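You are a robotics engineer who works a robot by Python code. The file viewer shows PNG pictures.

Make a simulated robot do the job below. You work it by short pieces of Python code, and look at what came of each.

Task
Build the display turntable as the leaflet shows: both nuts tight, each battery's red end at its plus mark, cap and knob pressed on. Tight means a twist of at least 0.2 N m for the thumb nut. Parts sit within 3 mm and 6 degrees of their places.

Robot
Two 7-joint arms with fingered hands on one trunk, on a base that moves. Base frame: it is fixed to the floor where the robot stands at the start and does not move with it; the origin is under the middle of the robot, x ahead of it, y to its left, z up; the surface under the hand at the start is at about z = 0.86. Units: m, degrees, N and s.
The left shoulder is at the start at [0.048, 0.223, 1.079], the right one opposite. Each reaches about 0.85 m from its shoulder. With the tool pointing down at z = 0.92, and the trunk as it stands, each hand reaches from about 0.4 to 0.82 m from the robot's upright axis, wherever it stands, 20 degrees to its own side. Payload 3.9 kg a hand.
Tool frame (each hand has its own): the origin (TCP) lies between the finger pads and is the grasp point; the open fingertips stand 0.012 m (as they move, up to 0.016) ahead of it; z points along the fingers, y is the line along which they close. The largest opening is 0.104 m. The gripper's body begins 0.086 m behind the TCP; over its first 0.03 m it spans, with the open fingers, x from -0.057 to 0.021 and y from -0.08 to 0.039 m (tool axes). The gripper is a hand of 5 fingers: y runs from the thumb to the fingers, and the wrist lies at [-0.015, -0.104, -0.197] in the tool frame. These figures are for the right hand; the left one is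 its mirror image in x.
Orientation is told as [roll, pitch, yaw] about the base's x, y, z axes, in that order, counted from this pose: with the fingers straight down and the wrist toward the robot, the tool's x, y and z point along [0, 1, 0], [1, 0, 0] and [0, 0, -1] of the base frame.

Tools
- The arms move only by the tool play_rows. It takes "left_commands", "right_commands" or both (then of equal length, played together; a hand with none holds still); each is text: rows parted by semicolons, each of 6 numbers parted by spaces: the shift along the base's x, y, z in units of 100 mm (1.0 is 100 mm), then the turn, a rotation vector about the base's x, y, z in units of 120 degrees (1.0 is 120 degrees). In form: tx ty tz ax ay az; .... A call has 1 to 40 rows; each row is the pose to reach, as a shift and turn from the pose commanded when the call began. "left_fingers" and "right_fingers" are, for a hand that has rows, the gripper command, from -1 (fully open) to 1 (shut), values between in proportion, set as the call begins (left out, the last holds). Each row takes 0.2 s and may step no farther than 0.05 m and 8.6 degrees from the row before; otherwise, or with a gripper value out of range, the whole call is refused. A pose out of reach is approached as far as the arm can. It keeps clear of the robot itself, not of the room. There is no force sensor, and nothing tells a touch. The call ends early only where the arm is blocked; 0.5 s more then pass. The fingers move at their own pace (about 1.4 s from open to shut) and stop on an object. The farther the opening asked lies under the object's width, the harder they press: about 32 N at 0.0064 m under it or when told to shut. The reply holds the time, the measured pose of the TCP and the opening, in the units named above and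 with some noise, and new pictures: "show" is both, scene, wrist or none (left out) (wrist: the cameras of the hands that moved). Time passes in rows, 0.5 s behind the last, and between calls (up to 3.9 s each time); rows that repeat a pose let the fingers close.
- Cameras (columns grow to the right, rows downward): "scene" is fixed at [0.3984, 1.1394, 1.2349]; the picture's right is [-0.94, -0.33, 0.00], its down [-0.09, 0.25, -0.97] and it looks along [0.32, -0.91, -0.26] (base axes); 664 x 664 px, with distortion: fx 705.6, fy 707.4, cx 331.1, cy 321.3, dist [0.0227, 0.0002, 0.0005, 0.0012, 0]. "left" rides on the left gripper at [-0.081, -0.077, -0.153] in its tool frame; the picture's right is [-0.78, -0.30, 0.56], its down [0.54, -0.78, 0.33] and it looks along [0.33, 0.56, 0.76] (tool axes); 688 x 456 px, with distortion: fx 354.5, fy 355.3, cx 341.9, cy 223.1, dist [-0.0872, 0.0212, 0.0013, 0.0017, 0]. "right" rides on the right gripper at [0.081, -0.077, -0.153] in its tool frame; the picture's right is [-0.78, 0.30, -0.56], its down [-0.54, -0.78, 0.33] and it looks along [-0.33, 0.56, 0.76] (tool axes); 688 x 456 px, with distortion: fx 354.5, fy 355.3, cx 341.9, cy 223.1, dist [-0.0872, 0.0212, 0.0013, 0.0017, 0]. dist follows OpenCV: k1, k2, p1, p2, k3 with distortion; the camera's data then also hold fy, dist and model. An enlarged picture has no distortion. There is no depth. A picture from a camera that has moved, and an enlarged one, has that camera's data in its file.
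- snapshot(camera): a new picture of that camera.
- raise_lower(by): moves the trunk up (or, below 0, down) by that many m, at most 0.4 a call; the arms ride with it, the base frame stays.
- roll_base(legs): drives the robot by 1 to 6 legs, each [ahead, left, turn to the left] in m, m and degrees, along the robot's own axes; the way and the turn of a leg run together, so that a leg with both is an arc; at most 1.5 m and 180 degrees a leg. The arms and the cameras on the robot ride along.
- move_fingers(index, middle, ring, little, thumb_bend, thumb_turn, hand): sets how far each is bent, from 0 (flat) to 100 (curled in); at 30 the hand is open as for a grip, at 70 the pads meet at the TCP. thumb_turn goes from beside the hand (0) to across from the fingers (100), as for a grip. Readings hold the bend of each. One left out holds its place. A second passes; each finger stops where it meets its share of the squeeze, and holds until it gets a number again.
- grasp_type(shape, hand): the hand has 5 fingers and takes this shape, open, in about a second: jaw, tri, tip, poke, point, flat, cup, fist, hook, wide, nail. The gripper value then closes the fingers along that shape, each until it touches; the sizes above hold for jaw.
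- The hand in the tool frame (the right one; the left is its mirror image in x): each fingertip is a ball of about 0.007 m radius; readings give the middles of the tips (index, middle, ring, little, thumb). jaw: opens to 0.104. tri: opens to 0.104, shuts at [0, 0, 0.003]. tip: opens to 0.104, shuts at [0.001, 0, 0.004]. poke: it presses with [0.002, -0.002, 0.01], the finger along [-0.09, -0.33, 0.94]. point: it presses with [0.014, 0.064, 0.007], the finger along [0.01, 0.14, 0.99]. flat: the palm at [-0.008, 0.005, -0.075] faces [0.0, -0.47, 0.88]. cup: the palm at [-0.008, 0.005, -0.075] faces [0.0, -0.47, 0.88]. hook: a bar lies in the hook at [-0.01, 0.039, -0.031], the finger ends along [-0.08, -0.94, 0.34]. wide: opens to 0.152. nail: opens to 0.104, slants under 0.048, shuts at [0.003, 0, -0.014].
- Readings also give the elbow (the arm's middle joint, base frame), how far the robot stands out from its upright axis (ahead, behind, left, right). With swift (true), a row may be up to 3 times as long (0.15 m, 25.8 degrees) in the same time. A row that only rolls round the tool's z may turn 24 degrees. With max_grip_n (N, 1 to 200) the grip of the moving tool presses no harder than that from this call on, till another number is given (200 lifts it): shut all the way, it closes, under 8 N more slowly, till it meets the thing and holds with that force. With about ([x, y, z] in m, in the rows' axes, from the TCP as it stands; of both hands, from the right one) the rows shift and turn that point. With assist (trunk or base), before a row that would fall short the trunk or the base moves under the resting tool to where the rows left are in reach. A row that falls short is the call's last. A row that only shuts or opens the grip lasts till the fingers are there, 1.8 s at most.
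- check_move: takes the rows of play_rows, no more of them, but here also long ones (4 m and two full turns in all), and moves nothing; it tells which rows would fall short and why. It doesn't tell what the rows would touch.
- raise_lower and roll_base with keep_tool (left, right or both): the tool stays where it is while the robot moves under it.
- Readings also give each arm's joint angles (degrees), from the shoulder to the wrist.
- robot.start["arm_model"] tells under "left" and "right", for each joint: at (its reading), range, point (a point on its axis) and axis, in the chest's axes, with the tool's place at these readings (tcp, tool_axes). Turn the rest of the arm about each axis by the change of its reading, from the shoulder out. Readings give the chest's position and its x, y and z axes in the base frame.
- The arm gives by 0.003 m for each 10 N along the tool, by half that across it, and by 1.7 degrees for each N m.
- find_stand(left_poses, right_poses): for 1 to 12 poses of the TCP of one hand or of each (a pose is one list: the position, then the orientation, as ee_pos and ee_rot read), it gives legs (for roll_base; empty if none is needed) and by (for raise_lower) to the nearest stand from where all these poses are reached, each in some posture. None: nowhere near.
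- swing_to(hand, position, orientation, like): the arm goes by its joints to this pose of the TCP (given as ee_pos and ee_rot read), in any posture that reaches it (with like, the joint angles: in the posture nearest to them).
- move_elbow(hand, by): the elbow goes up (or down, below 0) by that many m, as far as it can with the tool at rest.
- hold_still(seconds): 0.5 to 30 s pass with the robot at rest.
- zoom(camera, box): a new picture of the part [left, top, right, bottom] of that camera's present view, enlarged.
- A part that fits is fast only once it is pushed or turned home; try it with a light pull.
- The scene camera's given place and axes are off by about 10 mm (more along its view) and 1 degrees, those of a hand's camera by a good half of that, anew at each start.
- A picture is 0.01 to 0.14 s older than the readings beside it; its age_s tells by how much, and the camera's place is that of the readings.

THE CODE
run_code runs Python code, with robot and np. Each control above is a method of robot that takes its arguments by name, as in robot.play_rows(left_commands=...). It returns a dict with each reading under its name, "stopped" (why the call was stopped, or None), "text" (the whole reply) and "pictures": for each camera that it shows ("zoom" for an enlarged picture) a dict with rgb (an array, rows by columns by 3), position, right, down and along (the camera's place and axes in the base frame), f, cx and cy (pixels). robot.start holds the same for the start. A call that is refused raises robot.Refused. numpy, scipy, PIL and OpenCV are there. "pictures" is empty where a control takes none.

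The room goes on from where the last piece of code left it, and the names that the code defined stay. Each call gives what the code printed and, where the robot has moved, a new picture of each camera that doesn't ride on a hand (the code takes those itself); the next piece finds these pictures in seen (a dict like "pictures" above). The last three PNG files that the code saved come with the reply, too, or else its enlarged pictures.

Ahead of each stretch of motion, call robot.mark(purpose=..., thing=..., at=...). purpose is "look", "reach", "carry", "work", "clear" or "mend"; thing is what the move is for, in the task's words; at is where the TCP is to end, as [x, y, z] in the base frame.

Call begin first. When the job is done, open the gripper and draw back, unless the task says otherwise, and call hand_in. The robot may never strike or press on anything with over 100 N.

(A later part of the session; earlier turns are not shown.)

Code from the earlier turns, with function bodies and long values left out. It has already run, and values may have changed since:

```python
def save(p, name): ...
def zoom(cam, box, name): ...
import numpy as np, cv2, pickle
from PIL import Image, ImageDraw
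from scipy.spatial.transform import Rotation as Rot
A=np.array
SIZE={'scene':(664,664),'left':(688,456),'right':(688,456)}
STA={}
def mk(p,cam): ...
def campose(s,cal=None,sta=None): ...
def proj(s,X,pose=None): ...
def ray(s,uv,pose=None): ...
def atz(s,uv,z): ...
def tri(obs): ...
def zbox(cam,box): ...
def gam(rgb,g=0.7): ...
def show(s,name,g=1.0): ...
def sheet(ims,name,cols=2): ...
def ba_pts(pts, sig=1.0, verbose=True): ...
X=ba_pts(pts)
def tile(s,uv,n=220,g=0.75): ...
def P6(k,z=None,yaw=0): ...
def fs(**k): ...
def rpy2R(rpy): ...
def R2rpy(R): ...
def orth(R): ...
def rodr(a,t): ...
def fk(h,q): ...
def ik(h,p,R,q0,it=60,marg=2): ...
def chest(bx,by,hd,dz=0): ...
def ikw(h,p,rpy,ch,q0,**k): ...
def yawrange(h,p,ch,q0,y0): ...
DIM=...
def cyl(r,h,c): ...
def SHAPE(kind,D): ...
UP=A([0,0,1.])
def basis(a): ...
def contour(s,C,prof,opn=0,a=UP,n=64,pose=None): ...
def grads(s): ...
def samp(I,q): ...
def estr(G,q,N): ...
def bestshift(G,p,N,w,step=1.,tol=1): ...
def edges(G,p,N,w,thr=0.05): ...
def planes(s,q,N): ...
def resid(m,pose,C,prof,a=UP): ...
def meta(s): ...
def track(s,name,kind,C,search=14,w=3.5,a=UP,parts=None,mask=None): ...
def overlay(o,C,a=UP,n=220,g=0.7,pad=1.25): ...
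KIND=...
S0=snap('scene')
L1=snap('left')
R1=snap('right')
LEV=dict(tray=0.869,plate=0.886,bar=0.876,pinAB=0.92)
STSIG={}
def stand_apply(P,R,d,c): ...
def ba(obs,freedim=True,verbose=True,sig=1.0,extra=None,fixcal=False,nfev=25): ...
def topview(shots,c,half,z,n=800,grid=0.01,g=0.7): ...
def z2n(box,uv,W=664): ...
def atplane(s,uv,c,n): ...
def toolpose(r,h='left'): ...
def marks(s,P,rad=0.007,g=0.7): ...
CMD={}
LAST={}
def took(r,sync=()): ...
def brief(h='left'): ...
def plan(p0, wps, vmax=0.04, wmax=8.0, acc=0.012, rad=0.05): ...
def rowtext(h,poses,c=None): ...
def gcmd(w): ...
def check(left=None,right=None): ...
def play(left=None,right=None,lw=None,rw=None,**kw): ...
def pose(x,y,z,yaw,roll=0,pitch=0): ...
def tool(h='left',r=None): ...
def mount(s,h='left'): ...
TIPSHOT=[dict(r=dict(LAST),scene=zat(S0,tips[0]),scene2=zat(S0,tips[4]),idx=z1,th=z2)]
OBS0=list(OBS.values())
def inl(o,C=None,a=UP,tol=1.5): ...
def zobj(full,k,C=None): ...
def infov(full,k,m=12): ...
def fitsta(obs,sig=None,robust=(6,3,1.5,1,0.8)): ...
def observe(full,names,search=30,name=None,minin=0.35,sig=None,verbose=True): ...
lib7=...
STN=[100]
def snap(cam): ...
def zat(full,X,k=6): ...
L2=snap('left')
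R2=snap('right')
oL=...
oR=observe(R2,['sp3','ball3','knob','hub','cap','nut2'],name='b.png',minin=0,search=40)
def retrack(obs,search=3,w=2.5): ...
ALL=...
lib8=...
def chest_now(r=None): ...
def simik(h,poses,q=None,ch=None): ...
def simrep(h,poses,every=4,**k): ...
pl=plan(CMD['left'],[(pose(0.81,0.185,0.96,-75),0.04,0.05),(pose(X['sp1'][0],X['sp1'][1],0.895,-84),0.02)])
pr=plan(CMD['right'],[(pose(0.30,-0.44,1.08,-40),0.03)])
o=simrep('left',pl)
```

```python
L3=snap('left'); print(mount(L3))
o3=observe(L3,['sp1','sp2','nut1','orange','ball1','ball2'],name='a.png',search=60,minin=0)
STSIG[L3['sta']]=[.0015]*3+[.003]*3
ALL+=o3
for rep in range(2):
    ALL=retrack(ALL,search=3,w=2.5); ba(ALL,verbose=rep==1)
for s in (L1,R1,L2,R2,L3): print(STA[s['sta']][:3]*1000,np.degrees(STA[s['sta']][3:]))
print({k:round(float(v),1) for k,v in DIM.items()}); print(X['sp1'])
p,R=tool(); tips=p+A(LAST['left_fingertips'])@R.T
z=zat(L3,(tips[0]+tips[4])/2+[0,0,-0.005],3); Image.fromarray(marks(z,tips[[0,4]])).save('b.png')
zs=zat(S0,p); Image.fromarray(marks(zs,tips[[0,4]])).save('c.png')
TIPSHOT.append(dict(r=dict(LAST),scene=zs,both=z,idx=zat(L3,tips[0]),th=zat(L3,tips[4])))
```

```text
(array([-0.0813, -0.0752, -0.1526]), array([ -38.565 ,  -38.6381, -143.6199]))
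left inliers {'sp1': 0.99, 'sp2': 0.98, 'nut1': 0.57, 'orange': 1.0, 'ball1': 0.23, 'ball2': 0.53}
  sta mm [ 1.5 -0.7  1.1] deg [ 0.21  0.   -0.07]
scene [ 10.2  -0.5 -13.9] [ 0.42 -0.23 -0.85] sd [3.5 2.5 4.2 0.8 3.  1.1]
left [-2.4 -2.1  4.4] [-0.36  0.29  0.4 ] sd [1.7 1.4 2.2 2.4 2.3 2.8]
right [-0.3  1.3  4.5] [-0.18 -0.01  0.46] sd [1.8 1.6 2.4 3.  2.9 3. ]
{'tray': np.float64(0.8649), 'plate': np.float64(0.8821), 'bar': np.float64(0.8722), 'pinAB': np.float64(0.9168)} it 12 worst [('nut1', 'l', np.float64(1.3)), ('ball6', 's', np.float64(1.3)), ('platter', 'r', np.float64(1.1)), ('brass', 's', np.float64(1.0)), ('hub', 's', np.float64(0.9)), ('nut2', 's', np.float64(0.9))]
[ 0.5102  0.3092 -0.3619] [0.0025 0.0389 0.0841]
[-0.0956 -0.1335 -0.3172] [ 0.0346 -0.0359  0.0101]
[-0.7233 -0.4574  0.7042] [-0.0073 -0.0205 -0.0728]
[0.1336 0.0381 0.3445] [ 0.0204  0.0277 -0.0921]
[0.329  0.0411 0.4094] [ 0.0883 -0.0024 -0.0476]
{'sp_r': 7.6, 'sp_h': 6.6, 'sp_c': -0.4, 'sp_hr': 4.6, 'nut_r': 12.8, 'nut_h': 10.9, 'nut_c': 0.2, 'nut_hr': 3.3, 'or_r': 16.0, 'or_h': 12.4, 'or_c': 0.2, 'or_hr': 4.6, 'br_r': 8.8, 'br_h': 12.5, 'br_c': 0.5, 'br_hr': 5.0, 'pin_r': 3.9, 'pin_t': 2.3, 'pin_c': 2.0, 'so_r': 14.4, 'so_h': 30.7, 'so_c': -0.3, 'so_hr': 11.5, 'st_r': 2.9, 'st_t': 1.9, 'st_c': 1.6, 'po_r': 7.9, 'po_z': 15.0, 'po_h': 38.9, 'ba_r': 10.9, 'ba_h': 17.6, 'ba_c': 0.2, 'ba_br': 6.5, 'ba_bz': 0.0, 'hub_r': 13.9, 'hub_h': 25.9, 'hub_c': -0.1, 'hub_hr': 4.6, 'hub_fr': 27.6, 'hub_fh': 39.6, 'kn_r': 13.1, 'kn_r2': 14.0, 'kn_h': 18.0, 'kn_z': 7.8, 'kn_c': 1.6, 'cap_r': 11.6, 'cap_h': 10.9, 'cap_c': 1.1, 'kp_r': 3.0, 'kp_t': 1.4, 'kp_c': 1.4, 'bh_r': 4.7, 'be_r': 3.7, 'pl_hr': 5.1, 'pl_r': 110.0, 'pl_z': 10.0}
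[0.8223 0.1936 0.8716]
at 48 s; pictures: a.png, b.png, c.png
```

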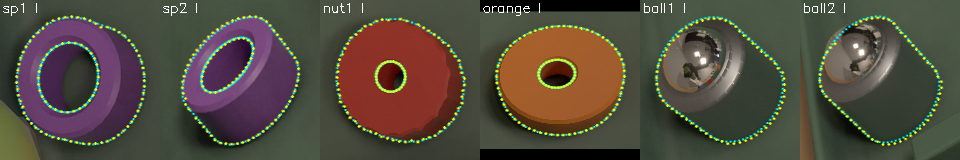

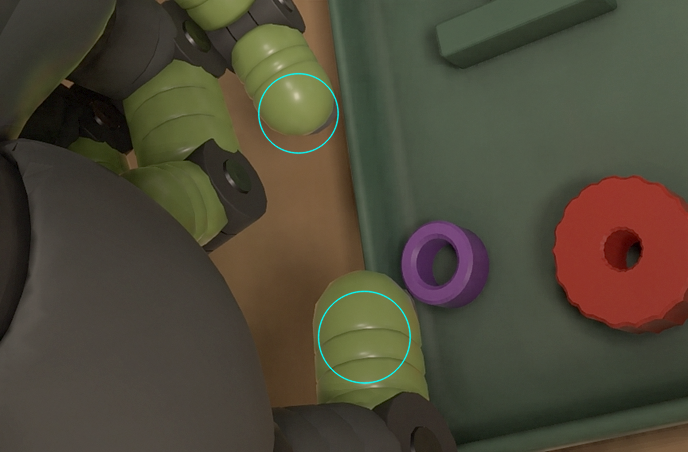

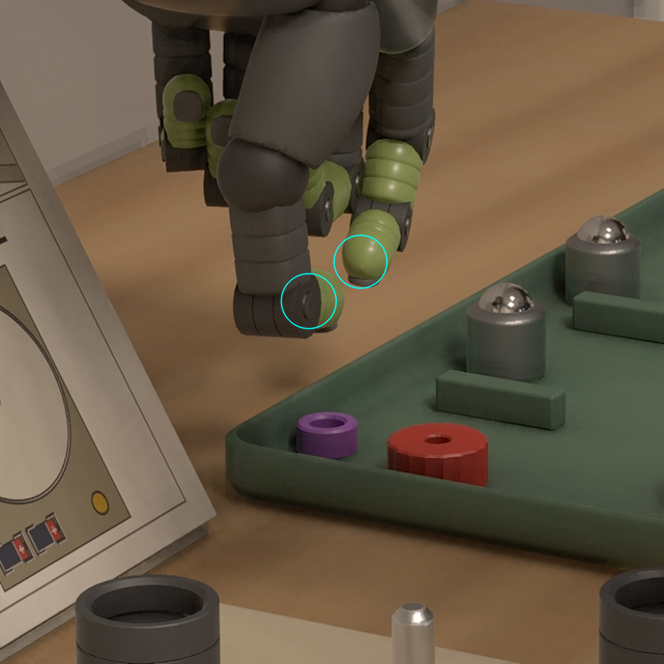

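```python
z1=zat(L3,(350,345),6); show(z1,'a.png',.7)
z2=zat(L3,(305,228),6); show(z2,'b.png',.7)
q=tile(zs,(320,330),332); Image.fromarray(cv2.resize(gam(q['rgb'],.65),None,fx=3,fy=3,interpolation=cv2.INTER_CUBIC)).save('c.png')
q3=dict(q); q3['f']*=3; q3['fy']*=3; q3['cx']=q['cx']*3+1; q3['cy']=q['cy']*3+1
```

```text
at 48 s; pictures: a.png, b.png, c.png
```

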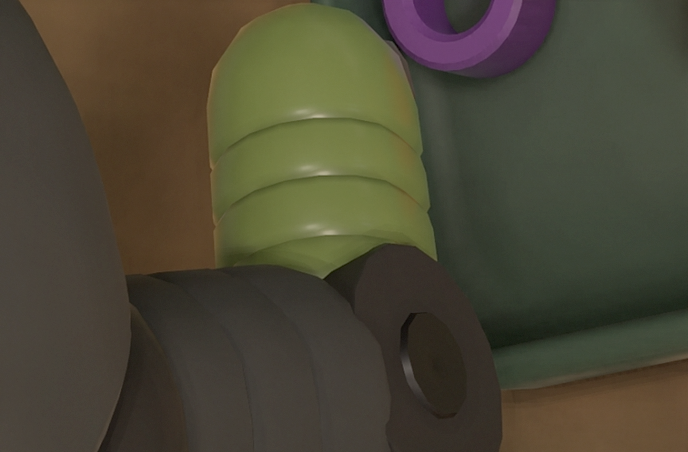

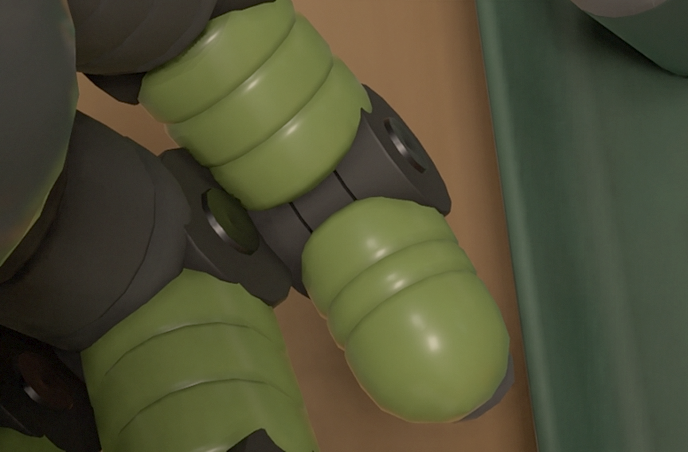

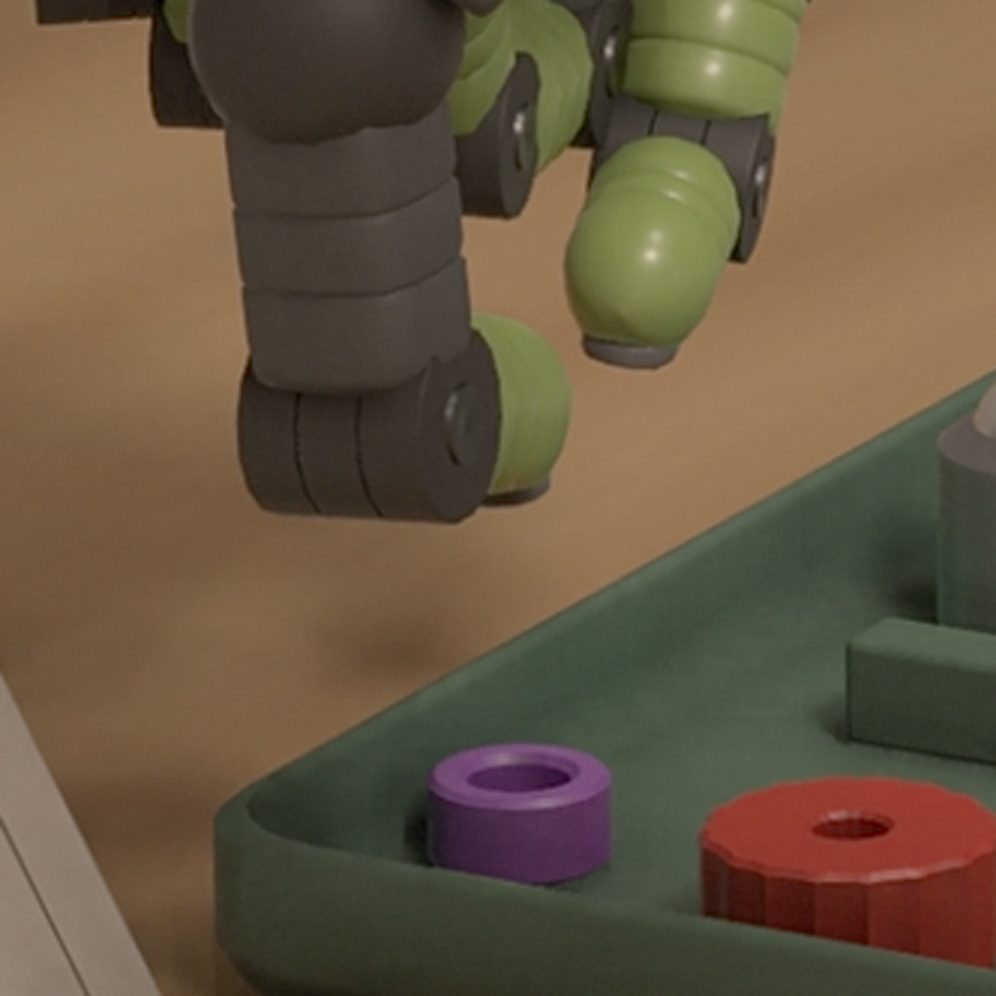

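```python
MT=A([-0.081,-0.077,-0.153]); MR=Rot.from_rotvec(np.radians([-38.57,-38.62,-143.65])).as_matrix()
def camtool(s):
    R=s['R']@MR.T; p=s['pos']-R@MT; d=STA.get(s['sta'],np.zeros(6)); Q=Rot.from_rotvec(d[3:]).as_matrix()
    return s['pos']+d[:3]+Q@(p-s['pos']), Q@R
pc,Rc=camtool(L3); print(pc,R2rpy(Rc))
for nm,o in dict(ip=[(z1,(438,365)),(q3,(463,424))],dip=[(z2,(408,145)),(q3,(763,193))],idx=[(z2,(432,344)),(q3,(637,272))],th=[(z1,(312,103)),(q3,(490,400))]).items():
    x,e=tri(o); print(nm,x,Rc.T@(x-pc),e*1000)
print(LAST['left_fingertips'])
for zz in (0.871,0.873,0.875):
    print(zz,'far wall',[atz(q3,uv,zz)[:2] for uv in ((330,755),(990,378))],[atz(z2,uv,zz)[:2] for uv in ((478,5),(536,445))])
    print('   left wall',[atz(q3,uv,zz)[:2] for uv in ((330,845),(990,968))],[atz(z1,uv,zz)[:2] for uv in ((500,350),(685,313))])
```

```text
[0.8216 0.191  0.8963] [ -0.0842   0.1762 -83.976 ]
ip [0.8089 0.2332 0.917 ] [-0.0082 -0.0433 -0.0206] [0.167 0.167]
dip [0.8172 0.1517 0.9137] [-0.0085  0.0386 -0.0175] [0.0613 0.0613]
idx [0.8214 0.1694 0.9107] [-0.0025  0.0214 -0.0145] [0.2197 0.2197]
th [0.8167 0.2115 0.912 ] [-0.0028 -0.0209 -0.0156] [0.1077 0.1077]
[[-0.0014, 0.0208, -0.0132], [0.0089, -0.0038, -0.0462], [0.0252, -0.0079, -0.0549], [0.0364, -0.0078, -0.0624], [-0.0011, -0.021, -0.015]]
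0.871 far wall [array([0.8407, 0.1932]), array([0.829 , 0.0698])] [array([0.8295, 0.1068]), array([0.8358, 0.1622])]
   left wall [array([0.8307, 0.2145]), array([0.7664, 0.2217])] [array([0.8276, 0.2263]), array([0.8092, 0.2285])]
0.873 far wall [array([0.8383, 0.1984]), array([0.8266, 0.0757])] [array([0.8284, 0.1084]), array([0.8347, 0.1632])]
   left wall [array([0.8283, 0.2195]), array([0.7643, 0.2268])] [array([0.8266, 0.2267]), array([0.8084, 0.2288])]
0.875 far wall [array([0.8358, 0.2036]), array([0.8242, 0.0816])] [array([0.8274, 0.1101]), array([0.8336, 0.1642])]
   left wall [array([0.8258, 0.2246]), array([0.7622, 0.2318])] [array([0.8255, 0.227 ]), array([0.8076, 0.229 ])]
at 48 s; pictures: none, as the robot has not moved
```

```python
robot.mark(purpose='reach',thing='first purple spacer',at=[0.8223,0.1936,0.876])
r=took(robot.grasp_type(shape='tip',hand='left')); brief()
# offset between command and the camera-measured hand
off=pc-CMD['left'][:3]; print(off)
tgt=pose(*(A([X['sp1'][0],X['sp1'][1],0.893])-off),-90)
r=play(np.linspace(CMD['left'],tgt,7)[1:],lw=0.027); brief()
```

```text
t 48.8 left [0.8214, 0.1928, 0.8961] [-0.1, 0.1, -83.9] cmd [  0.8226   0.1927   0.895    0.       0.     -84.    ] w 0.0942 idx [-0.0007  0.0556  0.003 ] thumb [-0.0017 -0.0576  0.0018] q [111.4, 65.6, -109.3, 65.0, 130.6, -67.2, -63.2] elb [0.55, 0.4248, 1.1101]
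[-0.001  -0.0017  0.0013]
t 50.6 left [0.821, 0.1953, 0.8943] [-0.2, 0.0, -89.8] cmd [  0.8234   0.1953   0.8917   0.       0.     -90.    ] w 0.0281 idx [-0.0021  0.0127  0.0006] thumb [-0.0008 -0.014   0.0011] q [109.2, 63.6, -107.7, 60.4, 132.8, -71.7, -70.6] elb [0.553, 0.4134, 1.1088]
at 51 s; pictures: scene
```

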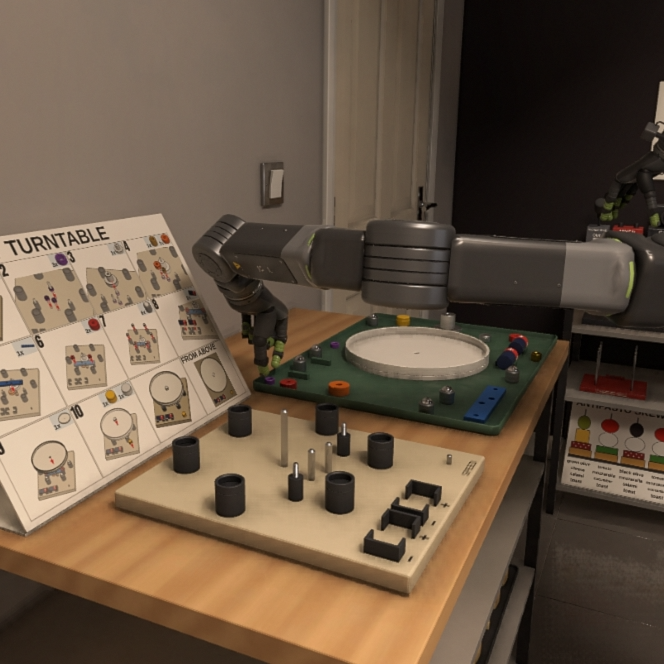

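```python
L4=snap('left'); print(mount(L4))
o4=observe(L4,['sp1','sp2','nut1','orange','ball1','ball2'],search=20)
pc,Rc=camtool(L4); print(pc,R2rpy(Rc)); tips=pc+A(LAST['left_fingertips'])@Rc.T
z=zat(L4,(tips[0]+tips[4])/2+[0,0,-0.005],3); Image.fromarray(marks(z,tips[[0,4]])).save('b.png')
zs=zat(S0,pc); q=tile(zs,proj(zs,pc),332)
def up(q,k):
    q3=dict(q); q3['rgb']=cv2.resize(q['rgb'],None,fx=k,fy=k,interpolation=cv2.INTER_CUBIC); q3['f']*=k; q3['fy']*=k; q3['cx']=q['cx']*k+(k-1)/2; q3['cy']=q['cy']*k+(k-1)/2; return q3
q3=up(q,2); Image.fromarray(marks(q3,tips[[0,4]])).save('c.png')
print('spacer in tool',Rc.T@(X['sp1']-pc))
```

```text
(array([-0.0813, -0.0748, -0.1508]), array([ -38.7311,  -38.4497, -143.5105]))
left inliers {'sp1': 0.95, 'sp2': 0.99, 'nut1': 0.65, 'orange': 1.0, 'ball1': 0.67, 'ball2': 0.62}
  sta mm [1.4 0.2 0.7] deg [ 0.06 -0.02 -0.01]
[0.8226 0.1936 0.8929] [  0.0035   0.1469 -89.8753]
spacer in tool [-0.0002  0.      0.0213]
at 51 s; pictures: b.png, c.png
```

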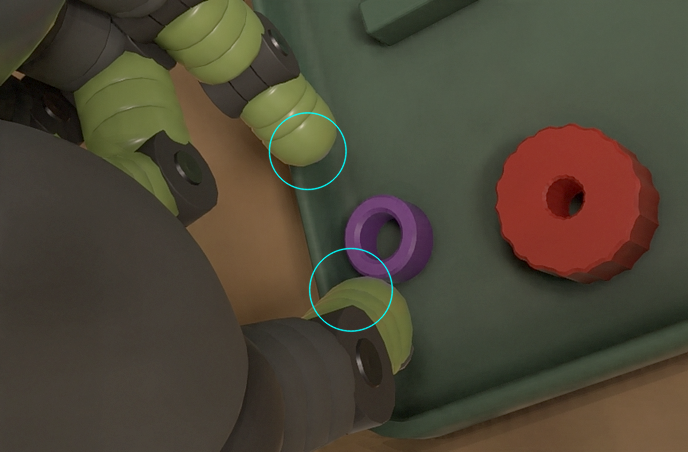

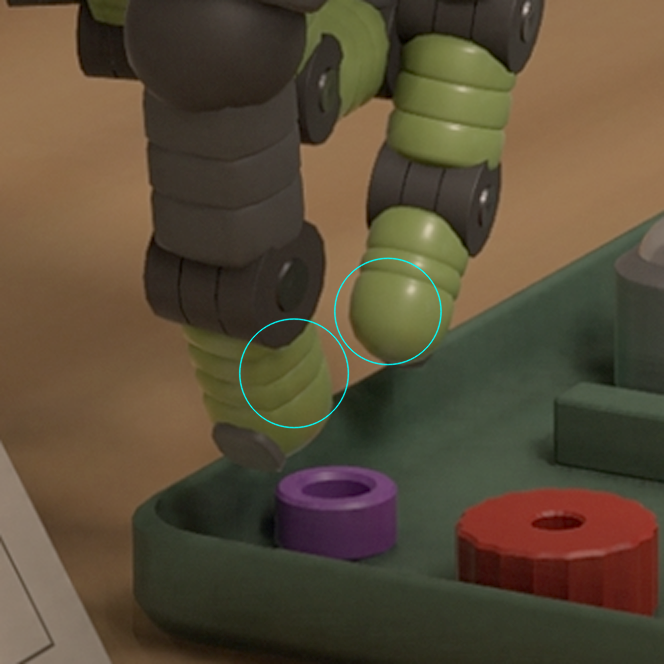

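```python
r=took(robot.hold_still(seconds=0.5)); brief()
for nm,o in dict(ip=[(z,(372,362)),(q3,(292,285))],dip=[(z,(277,49)),(q3,(486,203))],idx=[(z,(302,134)),(q3,(398,315))],th=[(z,(364,322)),(q3,(273,400))]).items():
    x,e=tri(o); print(nm,x,Rc.T@(x-pc),e*1000)
tips=pc+A(LAST['left_fingertips'])@Rc.T
sheet([marks(z,tips[[0,4]]),marks(q3,tips[[0,4]])],'c.png',2)
```

```text
t 51.1 left [0.8211, 0.1952, 0.8944] [-0.2, 0.0, -89.8] cmd [  0.8234   0.1953   0.8917   0.       0.     -90.    ] w 0.0235 idx [0.0003 0.0204 0.004 ] thumb [ 0.0001 -0.0208  0.0028] q [109.3, 63.6, -107.7, 60.4, 132.8, -71.7, -70.6] elb [0.553, 0.4134, 1.1088]
ip [0.8133 0.2254 0.91  ] [-0.0092 -0.0319 -0.017 ] [0.2273 0.2273]
dip [0.8131 0.1665 0.9039] [-0.0096  0.0271 -0.0111] [0.4521 0.4521]
idx [0.8213 0.1761 0.8902] [-0.0013  0.0175  0.0026] [0.1401 0.1401]
th [0.8223 0.2129 0.8898] [-0.0002 -0.0193  0.0032] [0.1009 0.1009]
at 51 s; pictures: scene, c.png
```

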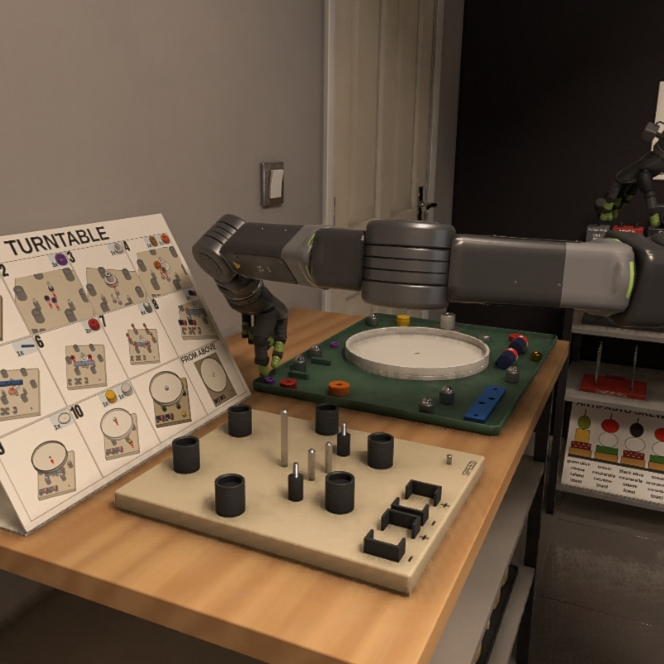

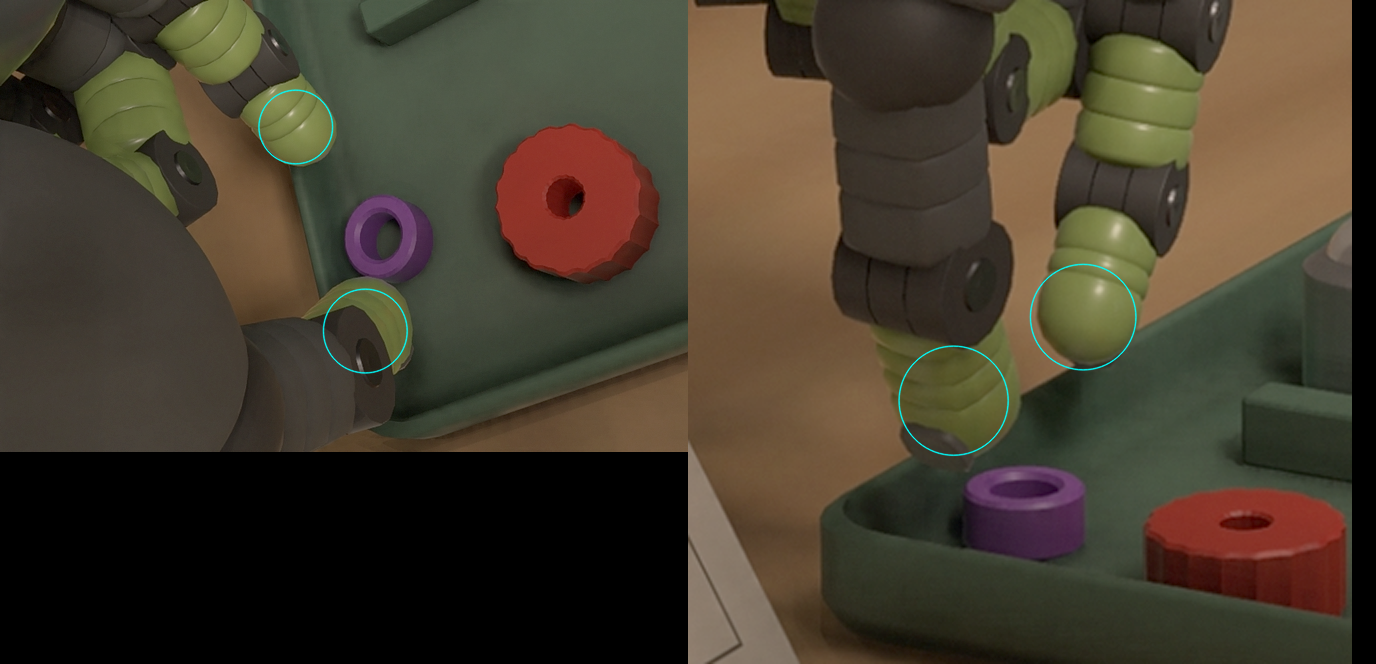

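```python
off=pc-CMD['left'][:3]
tgt=pose(*(A([0.8230,0.1932,0.8753])-off),-90)
r=play(plan(CMD['left'],[(tgt,0.007)],acc=0.005)); brief()
r=play([CMD['left']],lw=0,max_grip_n=5); brief()
L5=snap('left')
o5=observe(L5,['sp2','nut1','orange','ball1','ball2'],search=20)
pc,Rc=camtool(L5); print(pc,R2rpy(Rc))
z=zat(L5,X['sp1'],5); show(z,'b.png',.7)
zs=zat(S0,X['sp1']); q3=up(tile(zs,proj(zs,X['sp1']),220),3); show(q3,'c.png',.7)
```

```text
t 52.2 left [0.8214, 0.1942, 0.8763] [-0.2, 0.0, -89.8] cmd [  0.8238   0.1949   0.8742   0.       0.     -90.    ] w 0.0247 idx [0.0003 0.0204 0.004 ] thumb [ 0.0001 -0.0208  0.0028] q [107.0, 63.5, -107.3, 60.3, 133.1, -70.2, -71.8] elb [0.5592, 0.4119, 1.1025]
t 53.4 left [0.8214, 0.1944, 0.8764] [-0.2, 0.0, -89.8] cmd [  0.8238   0.1949   0.8742   0.       0.     -90.    ] w 0.012 idx [-0.0011  0.0098  0.0019] thumb [ 0.0006 -0.0145  0.0029] q [107.0, 63.6, -107.3, 60.3, 133.1, -70.2, -71.8] elb [0.5592, 0.4119, 1.1025]
left inliers {'sp2': 0.97, 'nut1': 0.58, 'orange': 1.0, 'ball1': 0.89, 'ball2': 0.7}
  sta mm [-0.1 -1.  -0.4] deg [-0.04 -0.1  -0.05]
[0.8229 0.1935 0.8771] [ -0.0755   0.1655 -89.8317]
at 53 s; pictures: scene, b.png, c.png
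```

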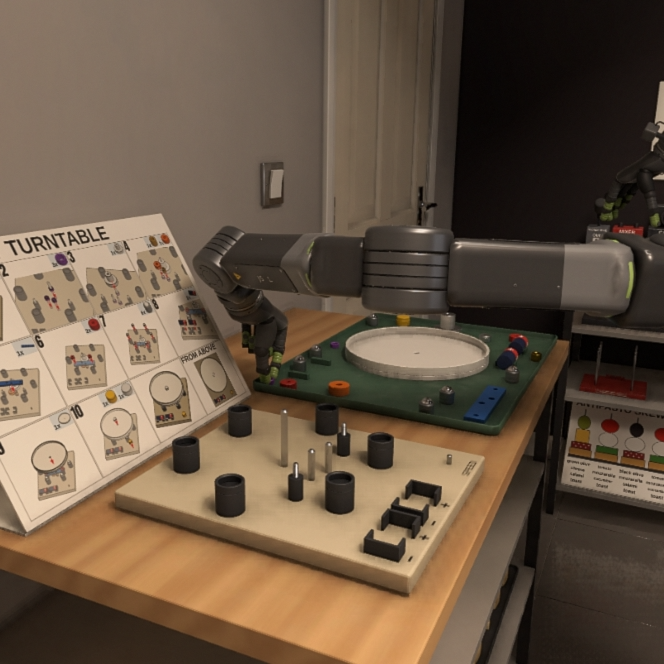

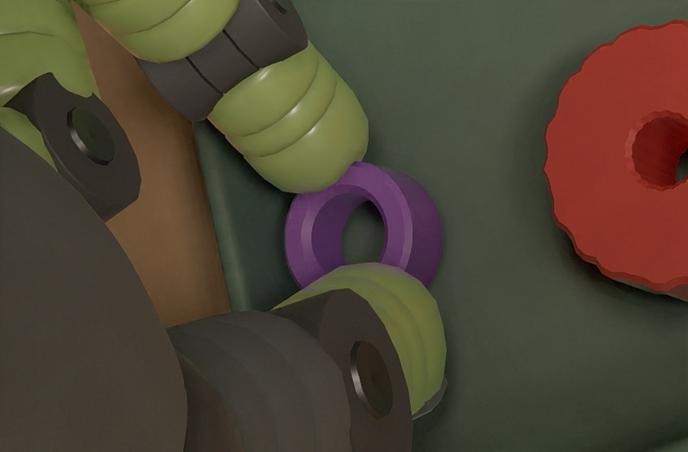

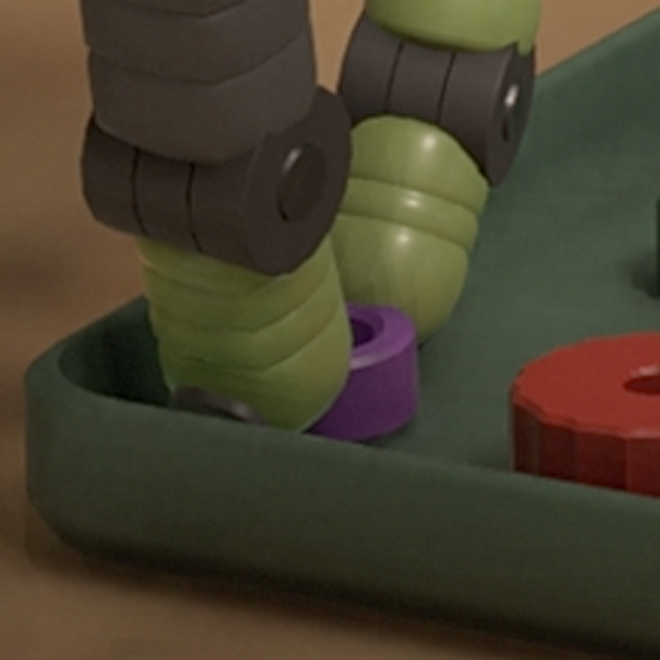

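```python
lib9=r'''
def fitobj(obs,C,a=UP,tilt=None,sigC=(.01,.01,.01),cs_list=(6,3,1.5,1),C0=None):
    # obs: tracks of one object in several views; returns centre, axis, covariance
    C0=A(C,float) if C0 is None else C0; v=np.r_[C,a[:2]]; sg=np.r_[sigC,[tilt or 1e-6]*2]; v0=np.r_[C0,(0,0) if tilt else a[:2]]
    ax=lambda v:A([v[3],v[4],np.sqrt(1-v[3]**2-v[4]**2)])
    def f(v): return np.concatenate([resid(m,campose(o['s']),v[:3],SHAPE(o['kind'],DIM)[k][0],ax(v))*o['s']['f'] for o in obs for k,m in o['m'].items()])
    for cs in cs_list:
        for it in range(3):
            r=f(v); J=np.stack([(f(v+np.eye(5)[j]*1e-6)-r)/1e-6 for j in range(5)],1); W=0.12/(1+(r/cs)**2)**1.5
            H=J.T@(W[:,None]*J)+np.diag(1/sg**2); v=v-np.linalg.solve(H,J.T@(W*r)+(v-v0)/sg**2)
    return v[:3],ax(v),np.sqrt(np.diag(np.linalg.inv(H)))
def notgreen(s):
    I=cv2.GaussianBlur(s['rgb'].astype(np.float32),(0,0),1.5); r,g,b=I[...,0],I[...,1],I[...,2]
    M=((g>1.5*b)&(g>0.97*r)&(g>25)).astype(np.uint8); M=cv2.morphologyEx(M,cv2.MORPH_OPEN,np.ones((5,5),np.uint8))
    return cv2.dilate(M,np.ones((7,7),np.uint8))==0
def dropgreen(o):
    M=notgreen(o['s'])
    for k in o['m']:
        q=np.round(o['q'][k]).astype(int); ok=M[q[:,1],q[:,0]] if len(q) else np.zeros(0,bool); o['m'][k]=o['m'][k][ok]; o['q'][k]=o['q'][k][ok]
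    return o
def locate(shots,k,C,search=30,tilt=0.1,name=None,sigC=(.01,.01,.01),parts=None,a=UP,n=330):
    C0=A(C,float)
    for se,w,cs in ((search,5,(20,10,5,2.5)),(4,5,(5,2.5,1.5)),(0,4,(3,1.5,1)),(0,2.5,(1.5,1))):
        obs=[dropgreen(track(s,k,KIND[k],C,search=se,w=w,a=a,parts=parts)) for s in shots]
        C,a,sd=fitobj(obs,C,a,tilt if se<=4 else None,sigC,cs,C0)
    print(k,'at',C,'tilt deg (toward x,y)',np.round(np.degrees(a[:2]),1),'sd',np.round(sd[:3]*1000,2),'inl',[round(float(inl(o,C,a)),2) for o in obs])
    if name: sheet([overlay(o,C,a,n=n,pad=1.6) for o in obs],name,len(obs))
    return C,a
'''
open('lib9.py','w').write(lib9); exec(lib9)
C,a=locate([z,zs],'sp1',X['sp1'],search=20); held=Rc.T@(C-pc); print(held)
robot.mark(purpose='carry',thing='first purple spacer',at=[0.673,0.48,0.95])
r=play(plan(CMD['left'],[(CMD['left']+[0,0,0.03,0,0,0],0.008)],acc=0.005)); brief()
L6=snap('left')
o6=observe(L6,['sp2','nut1','orange','ball1','ball2'],search=20)
pc,Rc=camtool(L6); print(pc,R2rpy(Rc)); C=pc+Rc@held
z=zat(L6,C,6); zs=zat(S0,C)
C,a=locate([z,zs],'sp1',C,name='a.png'); held=Rc.T@(C-pc); print(held)
```

```text
sp1 at [0.8222 0.1953 0.872 ] tilt deg (toward x,y) [-0.3  4.5] sd [0.19 0.21 0.34] inl [0.59, 0.27]
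[-0.0007 -0.0018  0.0051]
t 54.9 left [0.8226, 0.1952, 0.9063] [-0.2, 0.0, -89.8] cmd [  0.8238   0.1949   0.9042   0.       0.     -90.    ] w 0.0001 idx [-0.002   0.0038  0.0039] thumb [-0.0003 -0.0063  0.0032] q [109.8, 63.6, -105.9, 60.1, 131.5, -73.5, -69.4] elb [0.5515, 0.4129, 1.1092]
left inliers {'sp2': 0.97, 'nut1': 0.66, 'orange': 1.0, 'ball1': 0.62, 'ball2': 0.61}
  sta mm [ 0.2 -0.4 -0.1] deg [ 0.08 -0.14 -0.  ]
[0.8228 0.1945 0.9056] [  0.048    0.1828 -89.8182]
sp1 at [0.8242 0.1984 0.9021] tilt deg (toward x,y) [ 0.4 -1.2] sd [0.32 0.49 0.57] inl [0.06, 0.12]
[ 0.0015 -0.0039  0.0035]
at 55 s; pictures: scene, a.png
```

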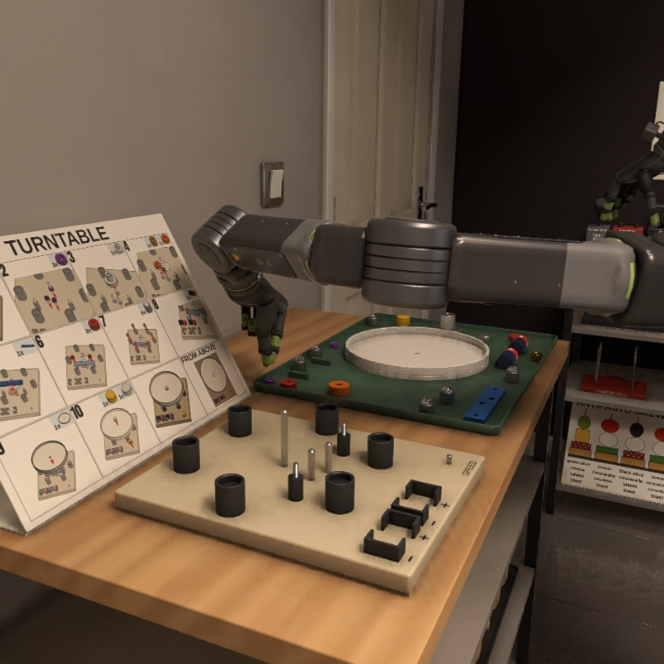

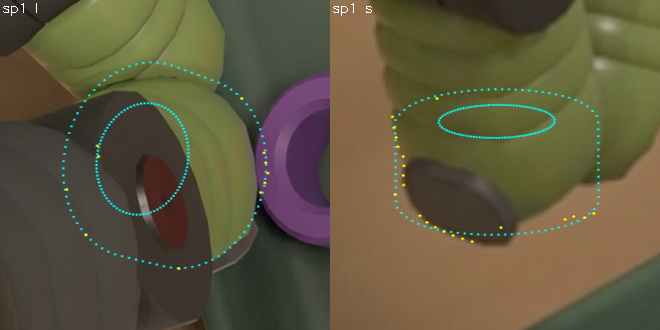

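```python
L6=snap('left'); o6=observe(L6,['sp2','nut1','orange','ball1','ball2'],search=10)
pc,Rc=camtool(L6)
z6=zat(L6,X['sp1']); zs6=zat(S0,X['sp1']); C,a=locate([z6,zs6],'sp1',X['sp1'],search=40,tilt=None); X['sp1']=C
z5=zat(L5,A([0.8223,0.1936,0.8716]),5); z5['pos']=L5['pos']; z5['R']=L5['R']
pc5,Rc5=camtool(L5)
for nm,o in dict(ip=[(z5,(371,378)),(q3,(301,183))],dip=[(z5,(283,0)),(q3,(514,102))],idx=[(z5,(312,135)),(q3,(397,275))],th=[(z5,(369,338)),(q3,(268,348))]).items():
    x,e=tri(o); print(nm,x,Rc5.T@(x-pc5),e*1000)
show(zat(L6,pc+[0,0,-0.005],4),'a.png',.7)
zs=zat(S0,pc-[0,0,0.015]); q4=up(tile(zs,proj(zs,pc-[0,0,0.012]),300),3); show(q4,'b.png',.7)
```

```text
left inliers {'sp2': 0.98, 'nut1': 0.67, 'orange': 1.0, 'ball1': 0.62, 'ball2': 0.59}
  sta mm [ 0.2 -0.4 -0.1] deg [ 0.08 -0.14 -0.  ]
sp1 at [0.8215 0.1945 0.8715] tilt deg (toward x,y) [-0. -0.] sd [0.08 0.08 0.16] inl [0.94, 0.82]
  (pose drift 28.1 mm)
ip [0.8138 0.2179 0.8939] [-0.0091 -0.0245 -0.0168] [0.0292 0.0292]
dip [0.812  0.1765 0.8886] [-0.011   0.0169 -0.0116] [0.2042 0.2042]
idx [0.8207 0.1839 0.874 ] [-0.0022  0.0097  0.003 ] [0.4101 0.4101]
th [0.8222 0.2074 0.8747] [-0.0007 -0.0139  0.0024] [0.2738 0.2738]
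at 55 s; pictures: a.png, b.png
```

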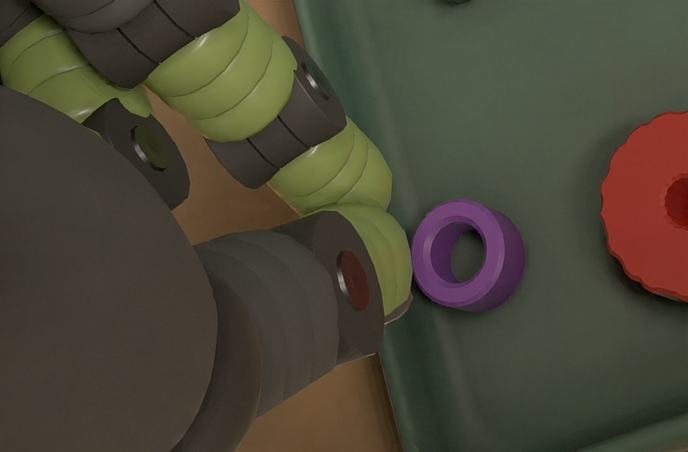

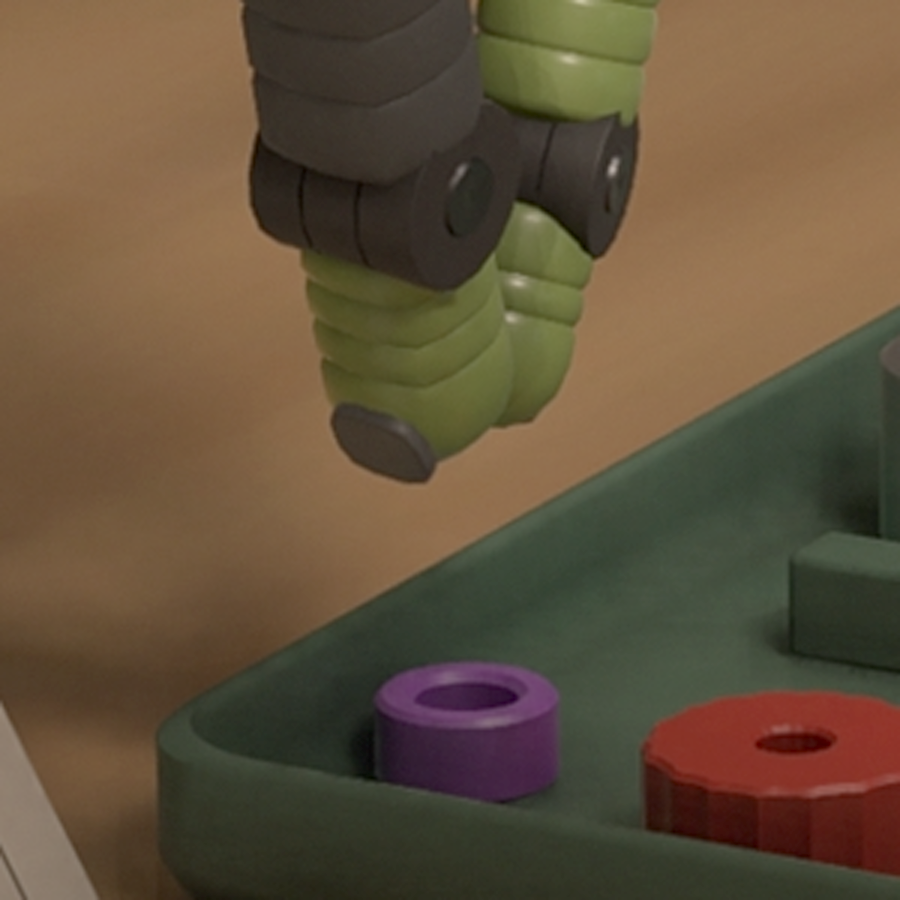

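```python
zz=zat(L6,A([0.81,0.17,0.87]),1.6)
Image.fromarray(topview([L6,zz],(0.81,0.17),0.07,0.872,n=700)).save('a.png')
zr=zat(S0,A([0.80,0.15,0.872])); show(zr,'b.png',.6)
print(X['ball1'],X['nut1'],X['sp1'],LEV)
```

```text
[0.8026 0.1178 0.8825] [0.7856 0.206  0.8758] [0.8215 0.1945 0.8715] {'tray': np.float64(0.8649215802843682), 'plate': np.float64(0.8820646849766303), 'bar': np.float64(0.8722108602644849), 'pinAB': np.float64(0.9167577199718145)}
at 55 s; pictures: a.png, b.png
```

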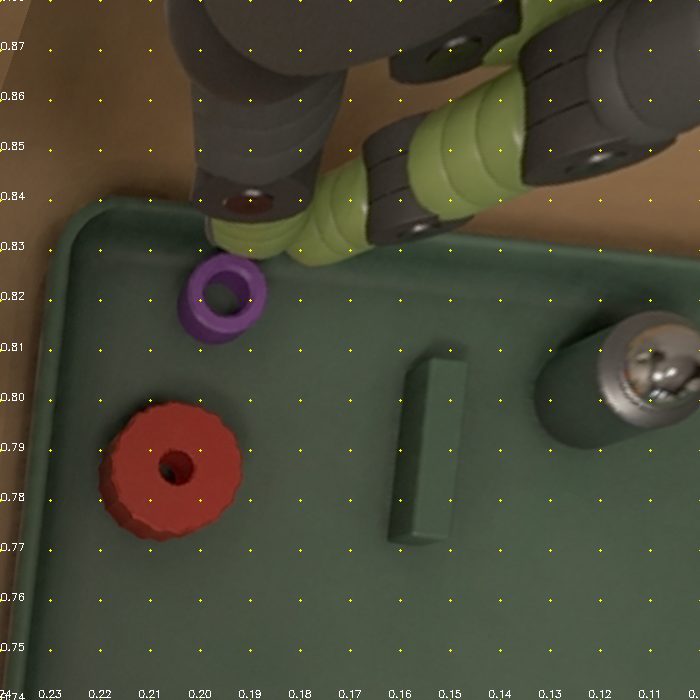

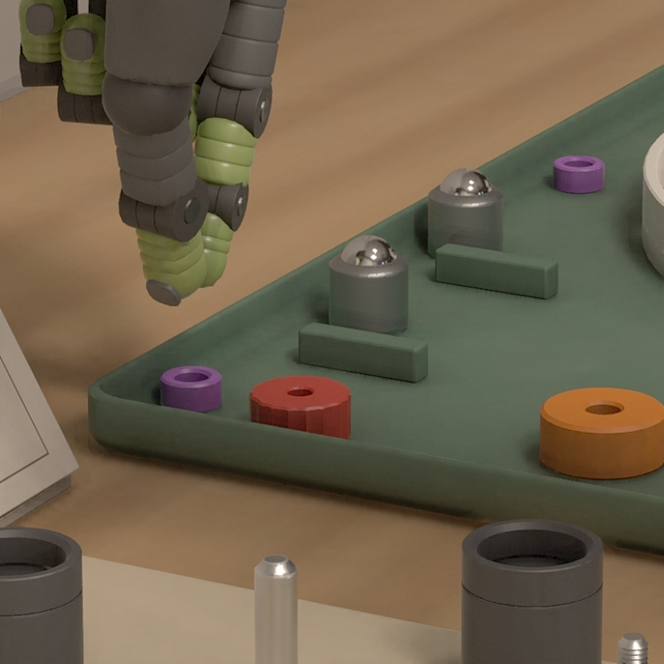

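```python
def Rz(y): return Rot.from_euler('z',y,degrees=True).as_matrix()
def tcp_for(P,yaw,held,roll=0,pitch=0):
    return pose(*(A(P,float)-rpy2R([roll,pitch,yaw])@A(held,float)),yaw,roll,pitch)
def cmd_of(p,off): return p-np.r_[off,0,0,0]
robot.mark(purpose='mend',thing='first purple spacer',at=[0.8204,0.173,0.8777])
off=A([-0.0009,-0.0012,0.0013])
g=cmd_of(tcp_for([*X['sp1'][:2],0.8777],-94,[-0.0012,-0.001,0]),off)
hv=g+[0,0,0.018,0,0,0]
r=play(plan(CMD['left'],[(hv,0.003,0.003),(g,0.007)],acc=0.005),lw=0.028); brief()
r=play([CMD['left']],lw=0,max_grip_n=1.5); brief()
g2=g+[0.8192-X['sp1'][0],0.1735-X['sp1'][1],0,0,0,0]
r=play(plan(CMD['left'],[(g2,0.006)],acc=0.004)); brief()
L=snap('left'); o=observe(L,['sp2','nut1','orange','ball1','ball2'],search=20); pc,Rc=camtool(L); print(pc)
C=A([0.8192,0.1735,0.8715]); z=zat(L,C); zs=zat(S0,C); C,a=locate([z,zs],'sp1',C,name='a.png',search=40,tilt=0.03)
```

```text
t 57.4 left [0.8205, 0.1954, 0.8786] [0.2, 0.1, -93.8] cmd [  0.8235   0.1946   0.8764   0.       0.     -94.    ] w 0.0276 idx [0.0002 0.0207 0.0039] thumb [-0.0004 -0.0224  0.0026] q [105.3, 62.4, -104.6, 58.0, 132.7, -73.7, -75.5] elb [0.5609, 0.4053, 1.0992]
t 58.9 left [0.8204, 0.1952, 0.8791] [0.2, 0.1, -93.8] cmd [  0.8235   0.1946   0.8764   0.       0.     -94.    ] w 0.01 idx [-0.0003  0.0103  0.0043] thumb [ 0.0008 -0.0127  0.0024] q [105.4, 62.4, -104.6, 58.0, 132.7, -73.7, -75.4] elb [0.5609, 0.4053, 1.0992]
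t 60.4 left [0.8189, 0.1741, 0.8799] [0.2, 0.1, -93.8] cmd [  0.8212   0.1736   0.8764   0.       0.     -94.    ] w 0.0095 idx [-0.001   0.0101  0.0041] thumb [ 0.0002 -0.013   0.0028] q [106.5, 60.9, -106.6, 59.7, 133.3, -71.5, -73.5] elb [0.5661, 0.4019, 1.1021]
left inliers {'sp2': 0.99, 'nut1': 0.58, 'orange': 1.0, 'ball1': 0.62, 'ball2': 0.58}
  sta mm [ 0.1 -1.5  0.5] deg [ 0.1  -0.05 -0.12]
[0.8194 0.1725 0.8788]
sp1 at [0.8191 0.1738 0.8715] tilt deg (toward x,y) [-0.2  0.2] sd [0.15 0.18 0.28] inl [0.54, 0.34]
at 60 s; pictures: scene, a.png
```

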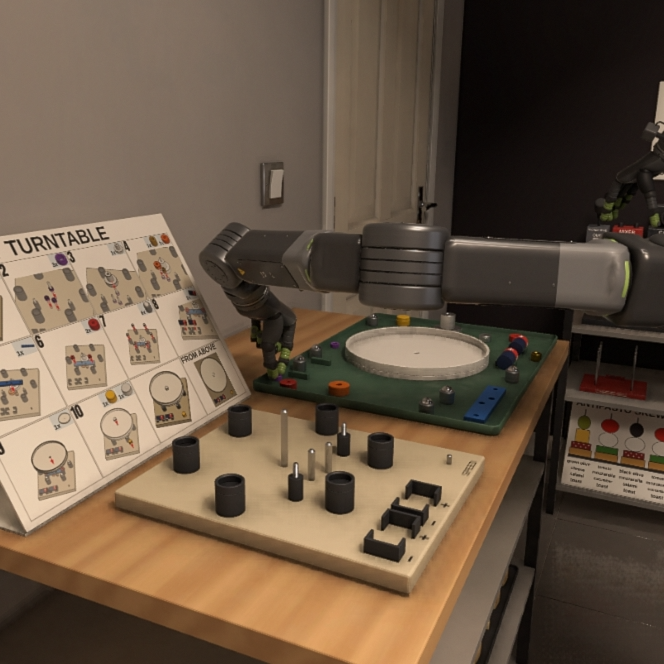

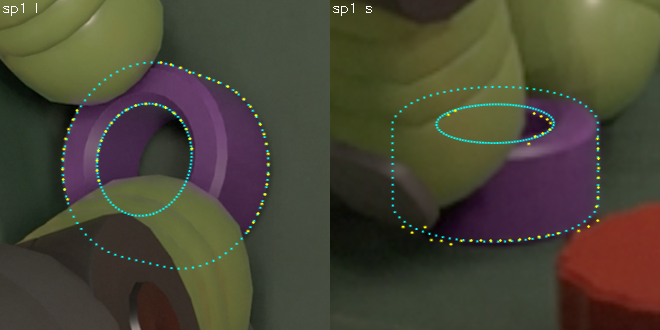

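```python
X['sp1']=C
robot.mark(purpose='mend',thing='first purple spacer',at=[0.820,0.1735,0.89])
c=CMD['left'].copy()
r=play(np.r_[[c,c],plan(c,[(c+[0,0,0.026,0,0,0],0.012)],acc=0.008)],lw=0.024,max_grip_n=200); brief()
r=took(robot.grasp_type(shape='nail',hand='left'))
off=pc-c[:3]; off[2]=0.0013; print(off)
hv=cmd_of(tcp_for([*C[:2],0.882],-95,[-0.0018,0,0]),off)
c=CMD['left'].copy()
r=play(np.r_[[c]*4,plan(c,[(hv,0.008)],acc=0.005)],lw=0.024); brief()
```

```text
t 62.7 left [0.82, 0.1729, 0.9041] [0.2, 0.1, -93.8] cmd [  0.8212   0.1736   0.9024   0.       0.     -94.    ] w 0.0247 idx [-0.0004  0.0188  0.0045] thumb [ 0.0007 -0.0209  0.0035] q [108.8, 60.7, -105.4, 59.2, 132.2, -74.3, -71.6] elb [0.5615, 0.399, 1.1113]
[-0.0018 -0.0011  0.0013]
t 67.4 left [0.8207, 0.1737, 0.8828] [0.0, 0.0, -94.7] cmd [  0.8227   0.1747   0.8807   0.       0.     -95.    ] w 0.0242 idx [-0.0022  0.0189 -0.0146] thumb [-0.003  -0.0198 -0.0156] q [105.6, 60.5, -104.6, 58.2, 132.8, -73.1, -74.3] elb [0.5623, 0.3995, 1.1033]
at 67 s; pictures: scene
```

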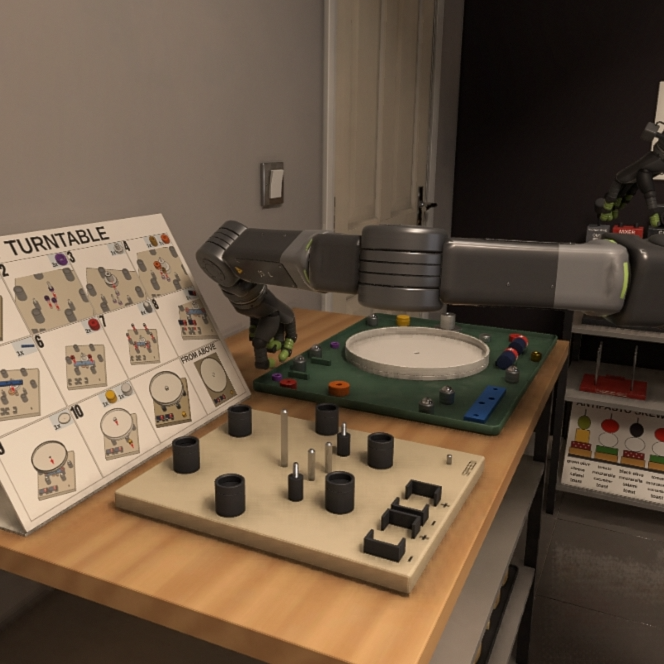

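```python
L=snap('left'); o=observe(L,['sp2','nut1','orange','ball1','ball2'],search=20); pc,Rc=camtool(L); print(pc,R2rpy(Rc),'off',pc-CMD['left'][:3])
z=zat(L,X['sp1']); zs=zat(S0,X['sp1']); C,a=locate([z,zs],'sp1',X['sp1'],search=20,tilt=None); X['sp1']=C; print(Rc.T@(C-pc))
z=zat(L,pc+[0,0,0.005],3); show(z,'a.png',.7)
q3=up(tile(zs,proj(zs,pc),300),3); show(q3,'b.png',.7)
```

```text
left inliers {'sp2': 0.99, 'nut1': 0.6, 'orange': 1.0, 'ball1': 0.77, 'ball2': 0.56}
  sta mm [ 0.4 -1.9 -0.4] deg [-0.01 -0.05 -0.09]
[0.8218 0.1736 0.8819] [  0.217    0.22   -94.6826] off [-0.0009 -0.0011  0.0012]
sp1 at [0.8191 0.1738 0.8715] tilt deg (toward x,y) [-0.  0.] sd [0.08 0.09 0.16] inl [0.99, 0.85]
[-0.0028  0.0001  0.0104]
at 67 s; pictures: a.png, b.png
```

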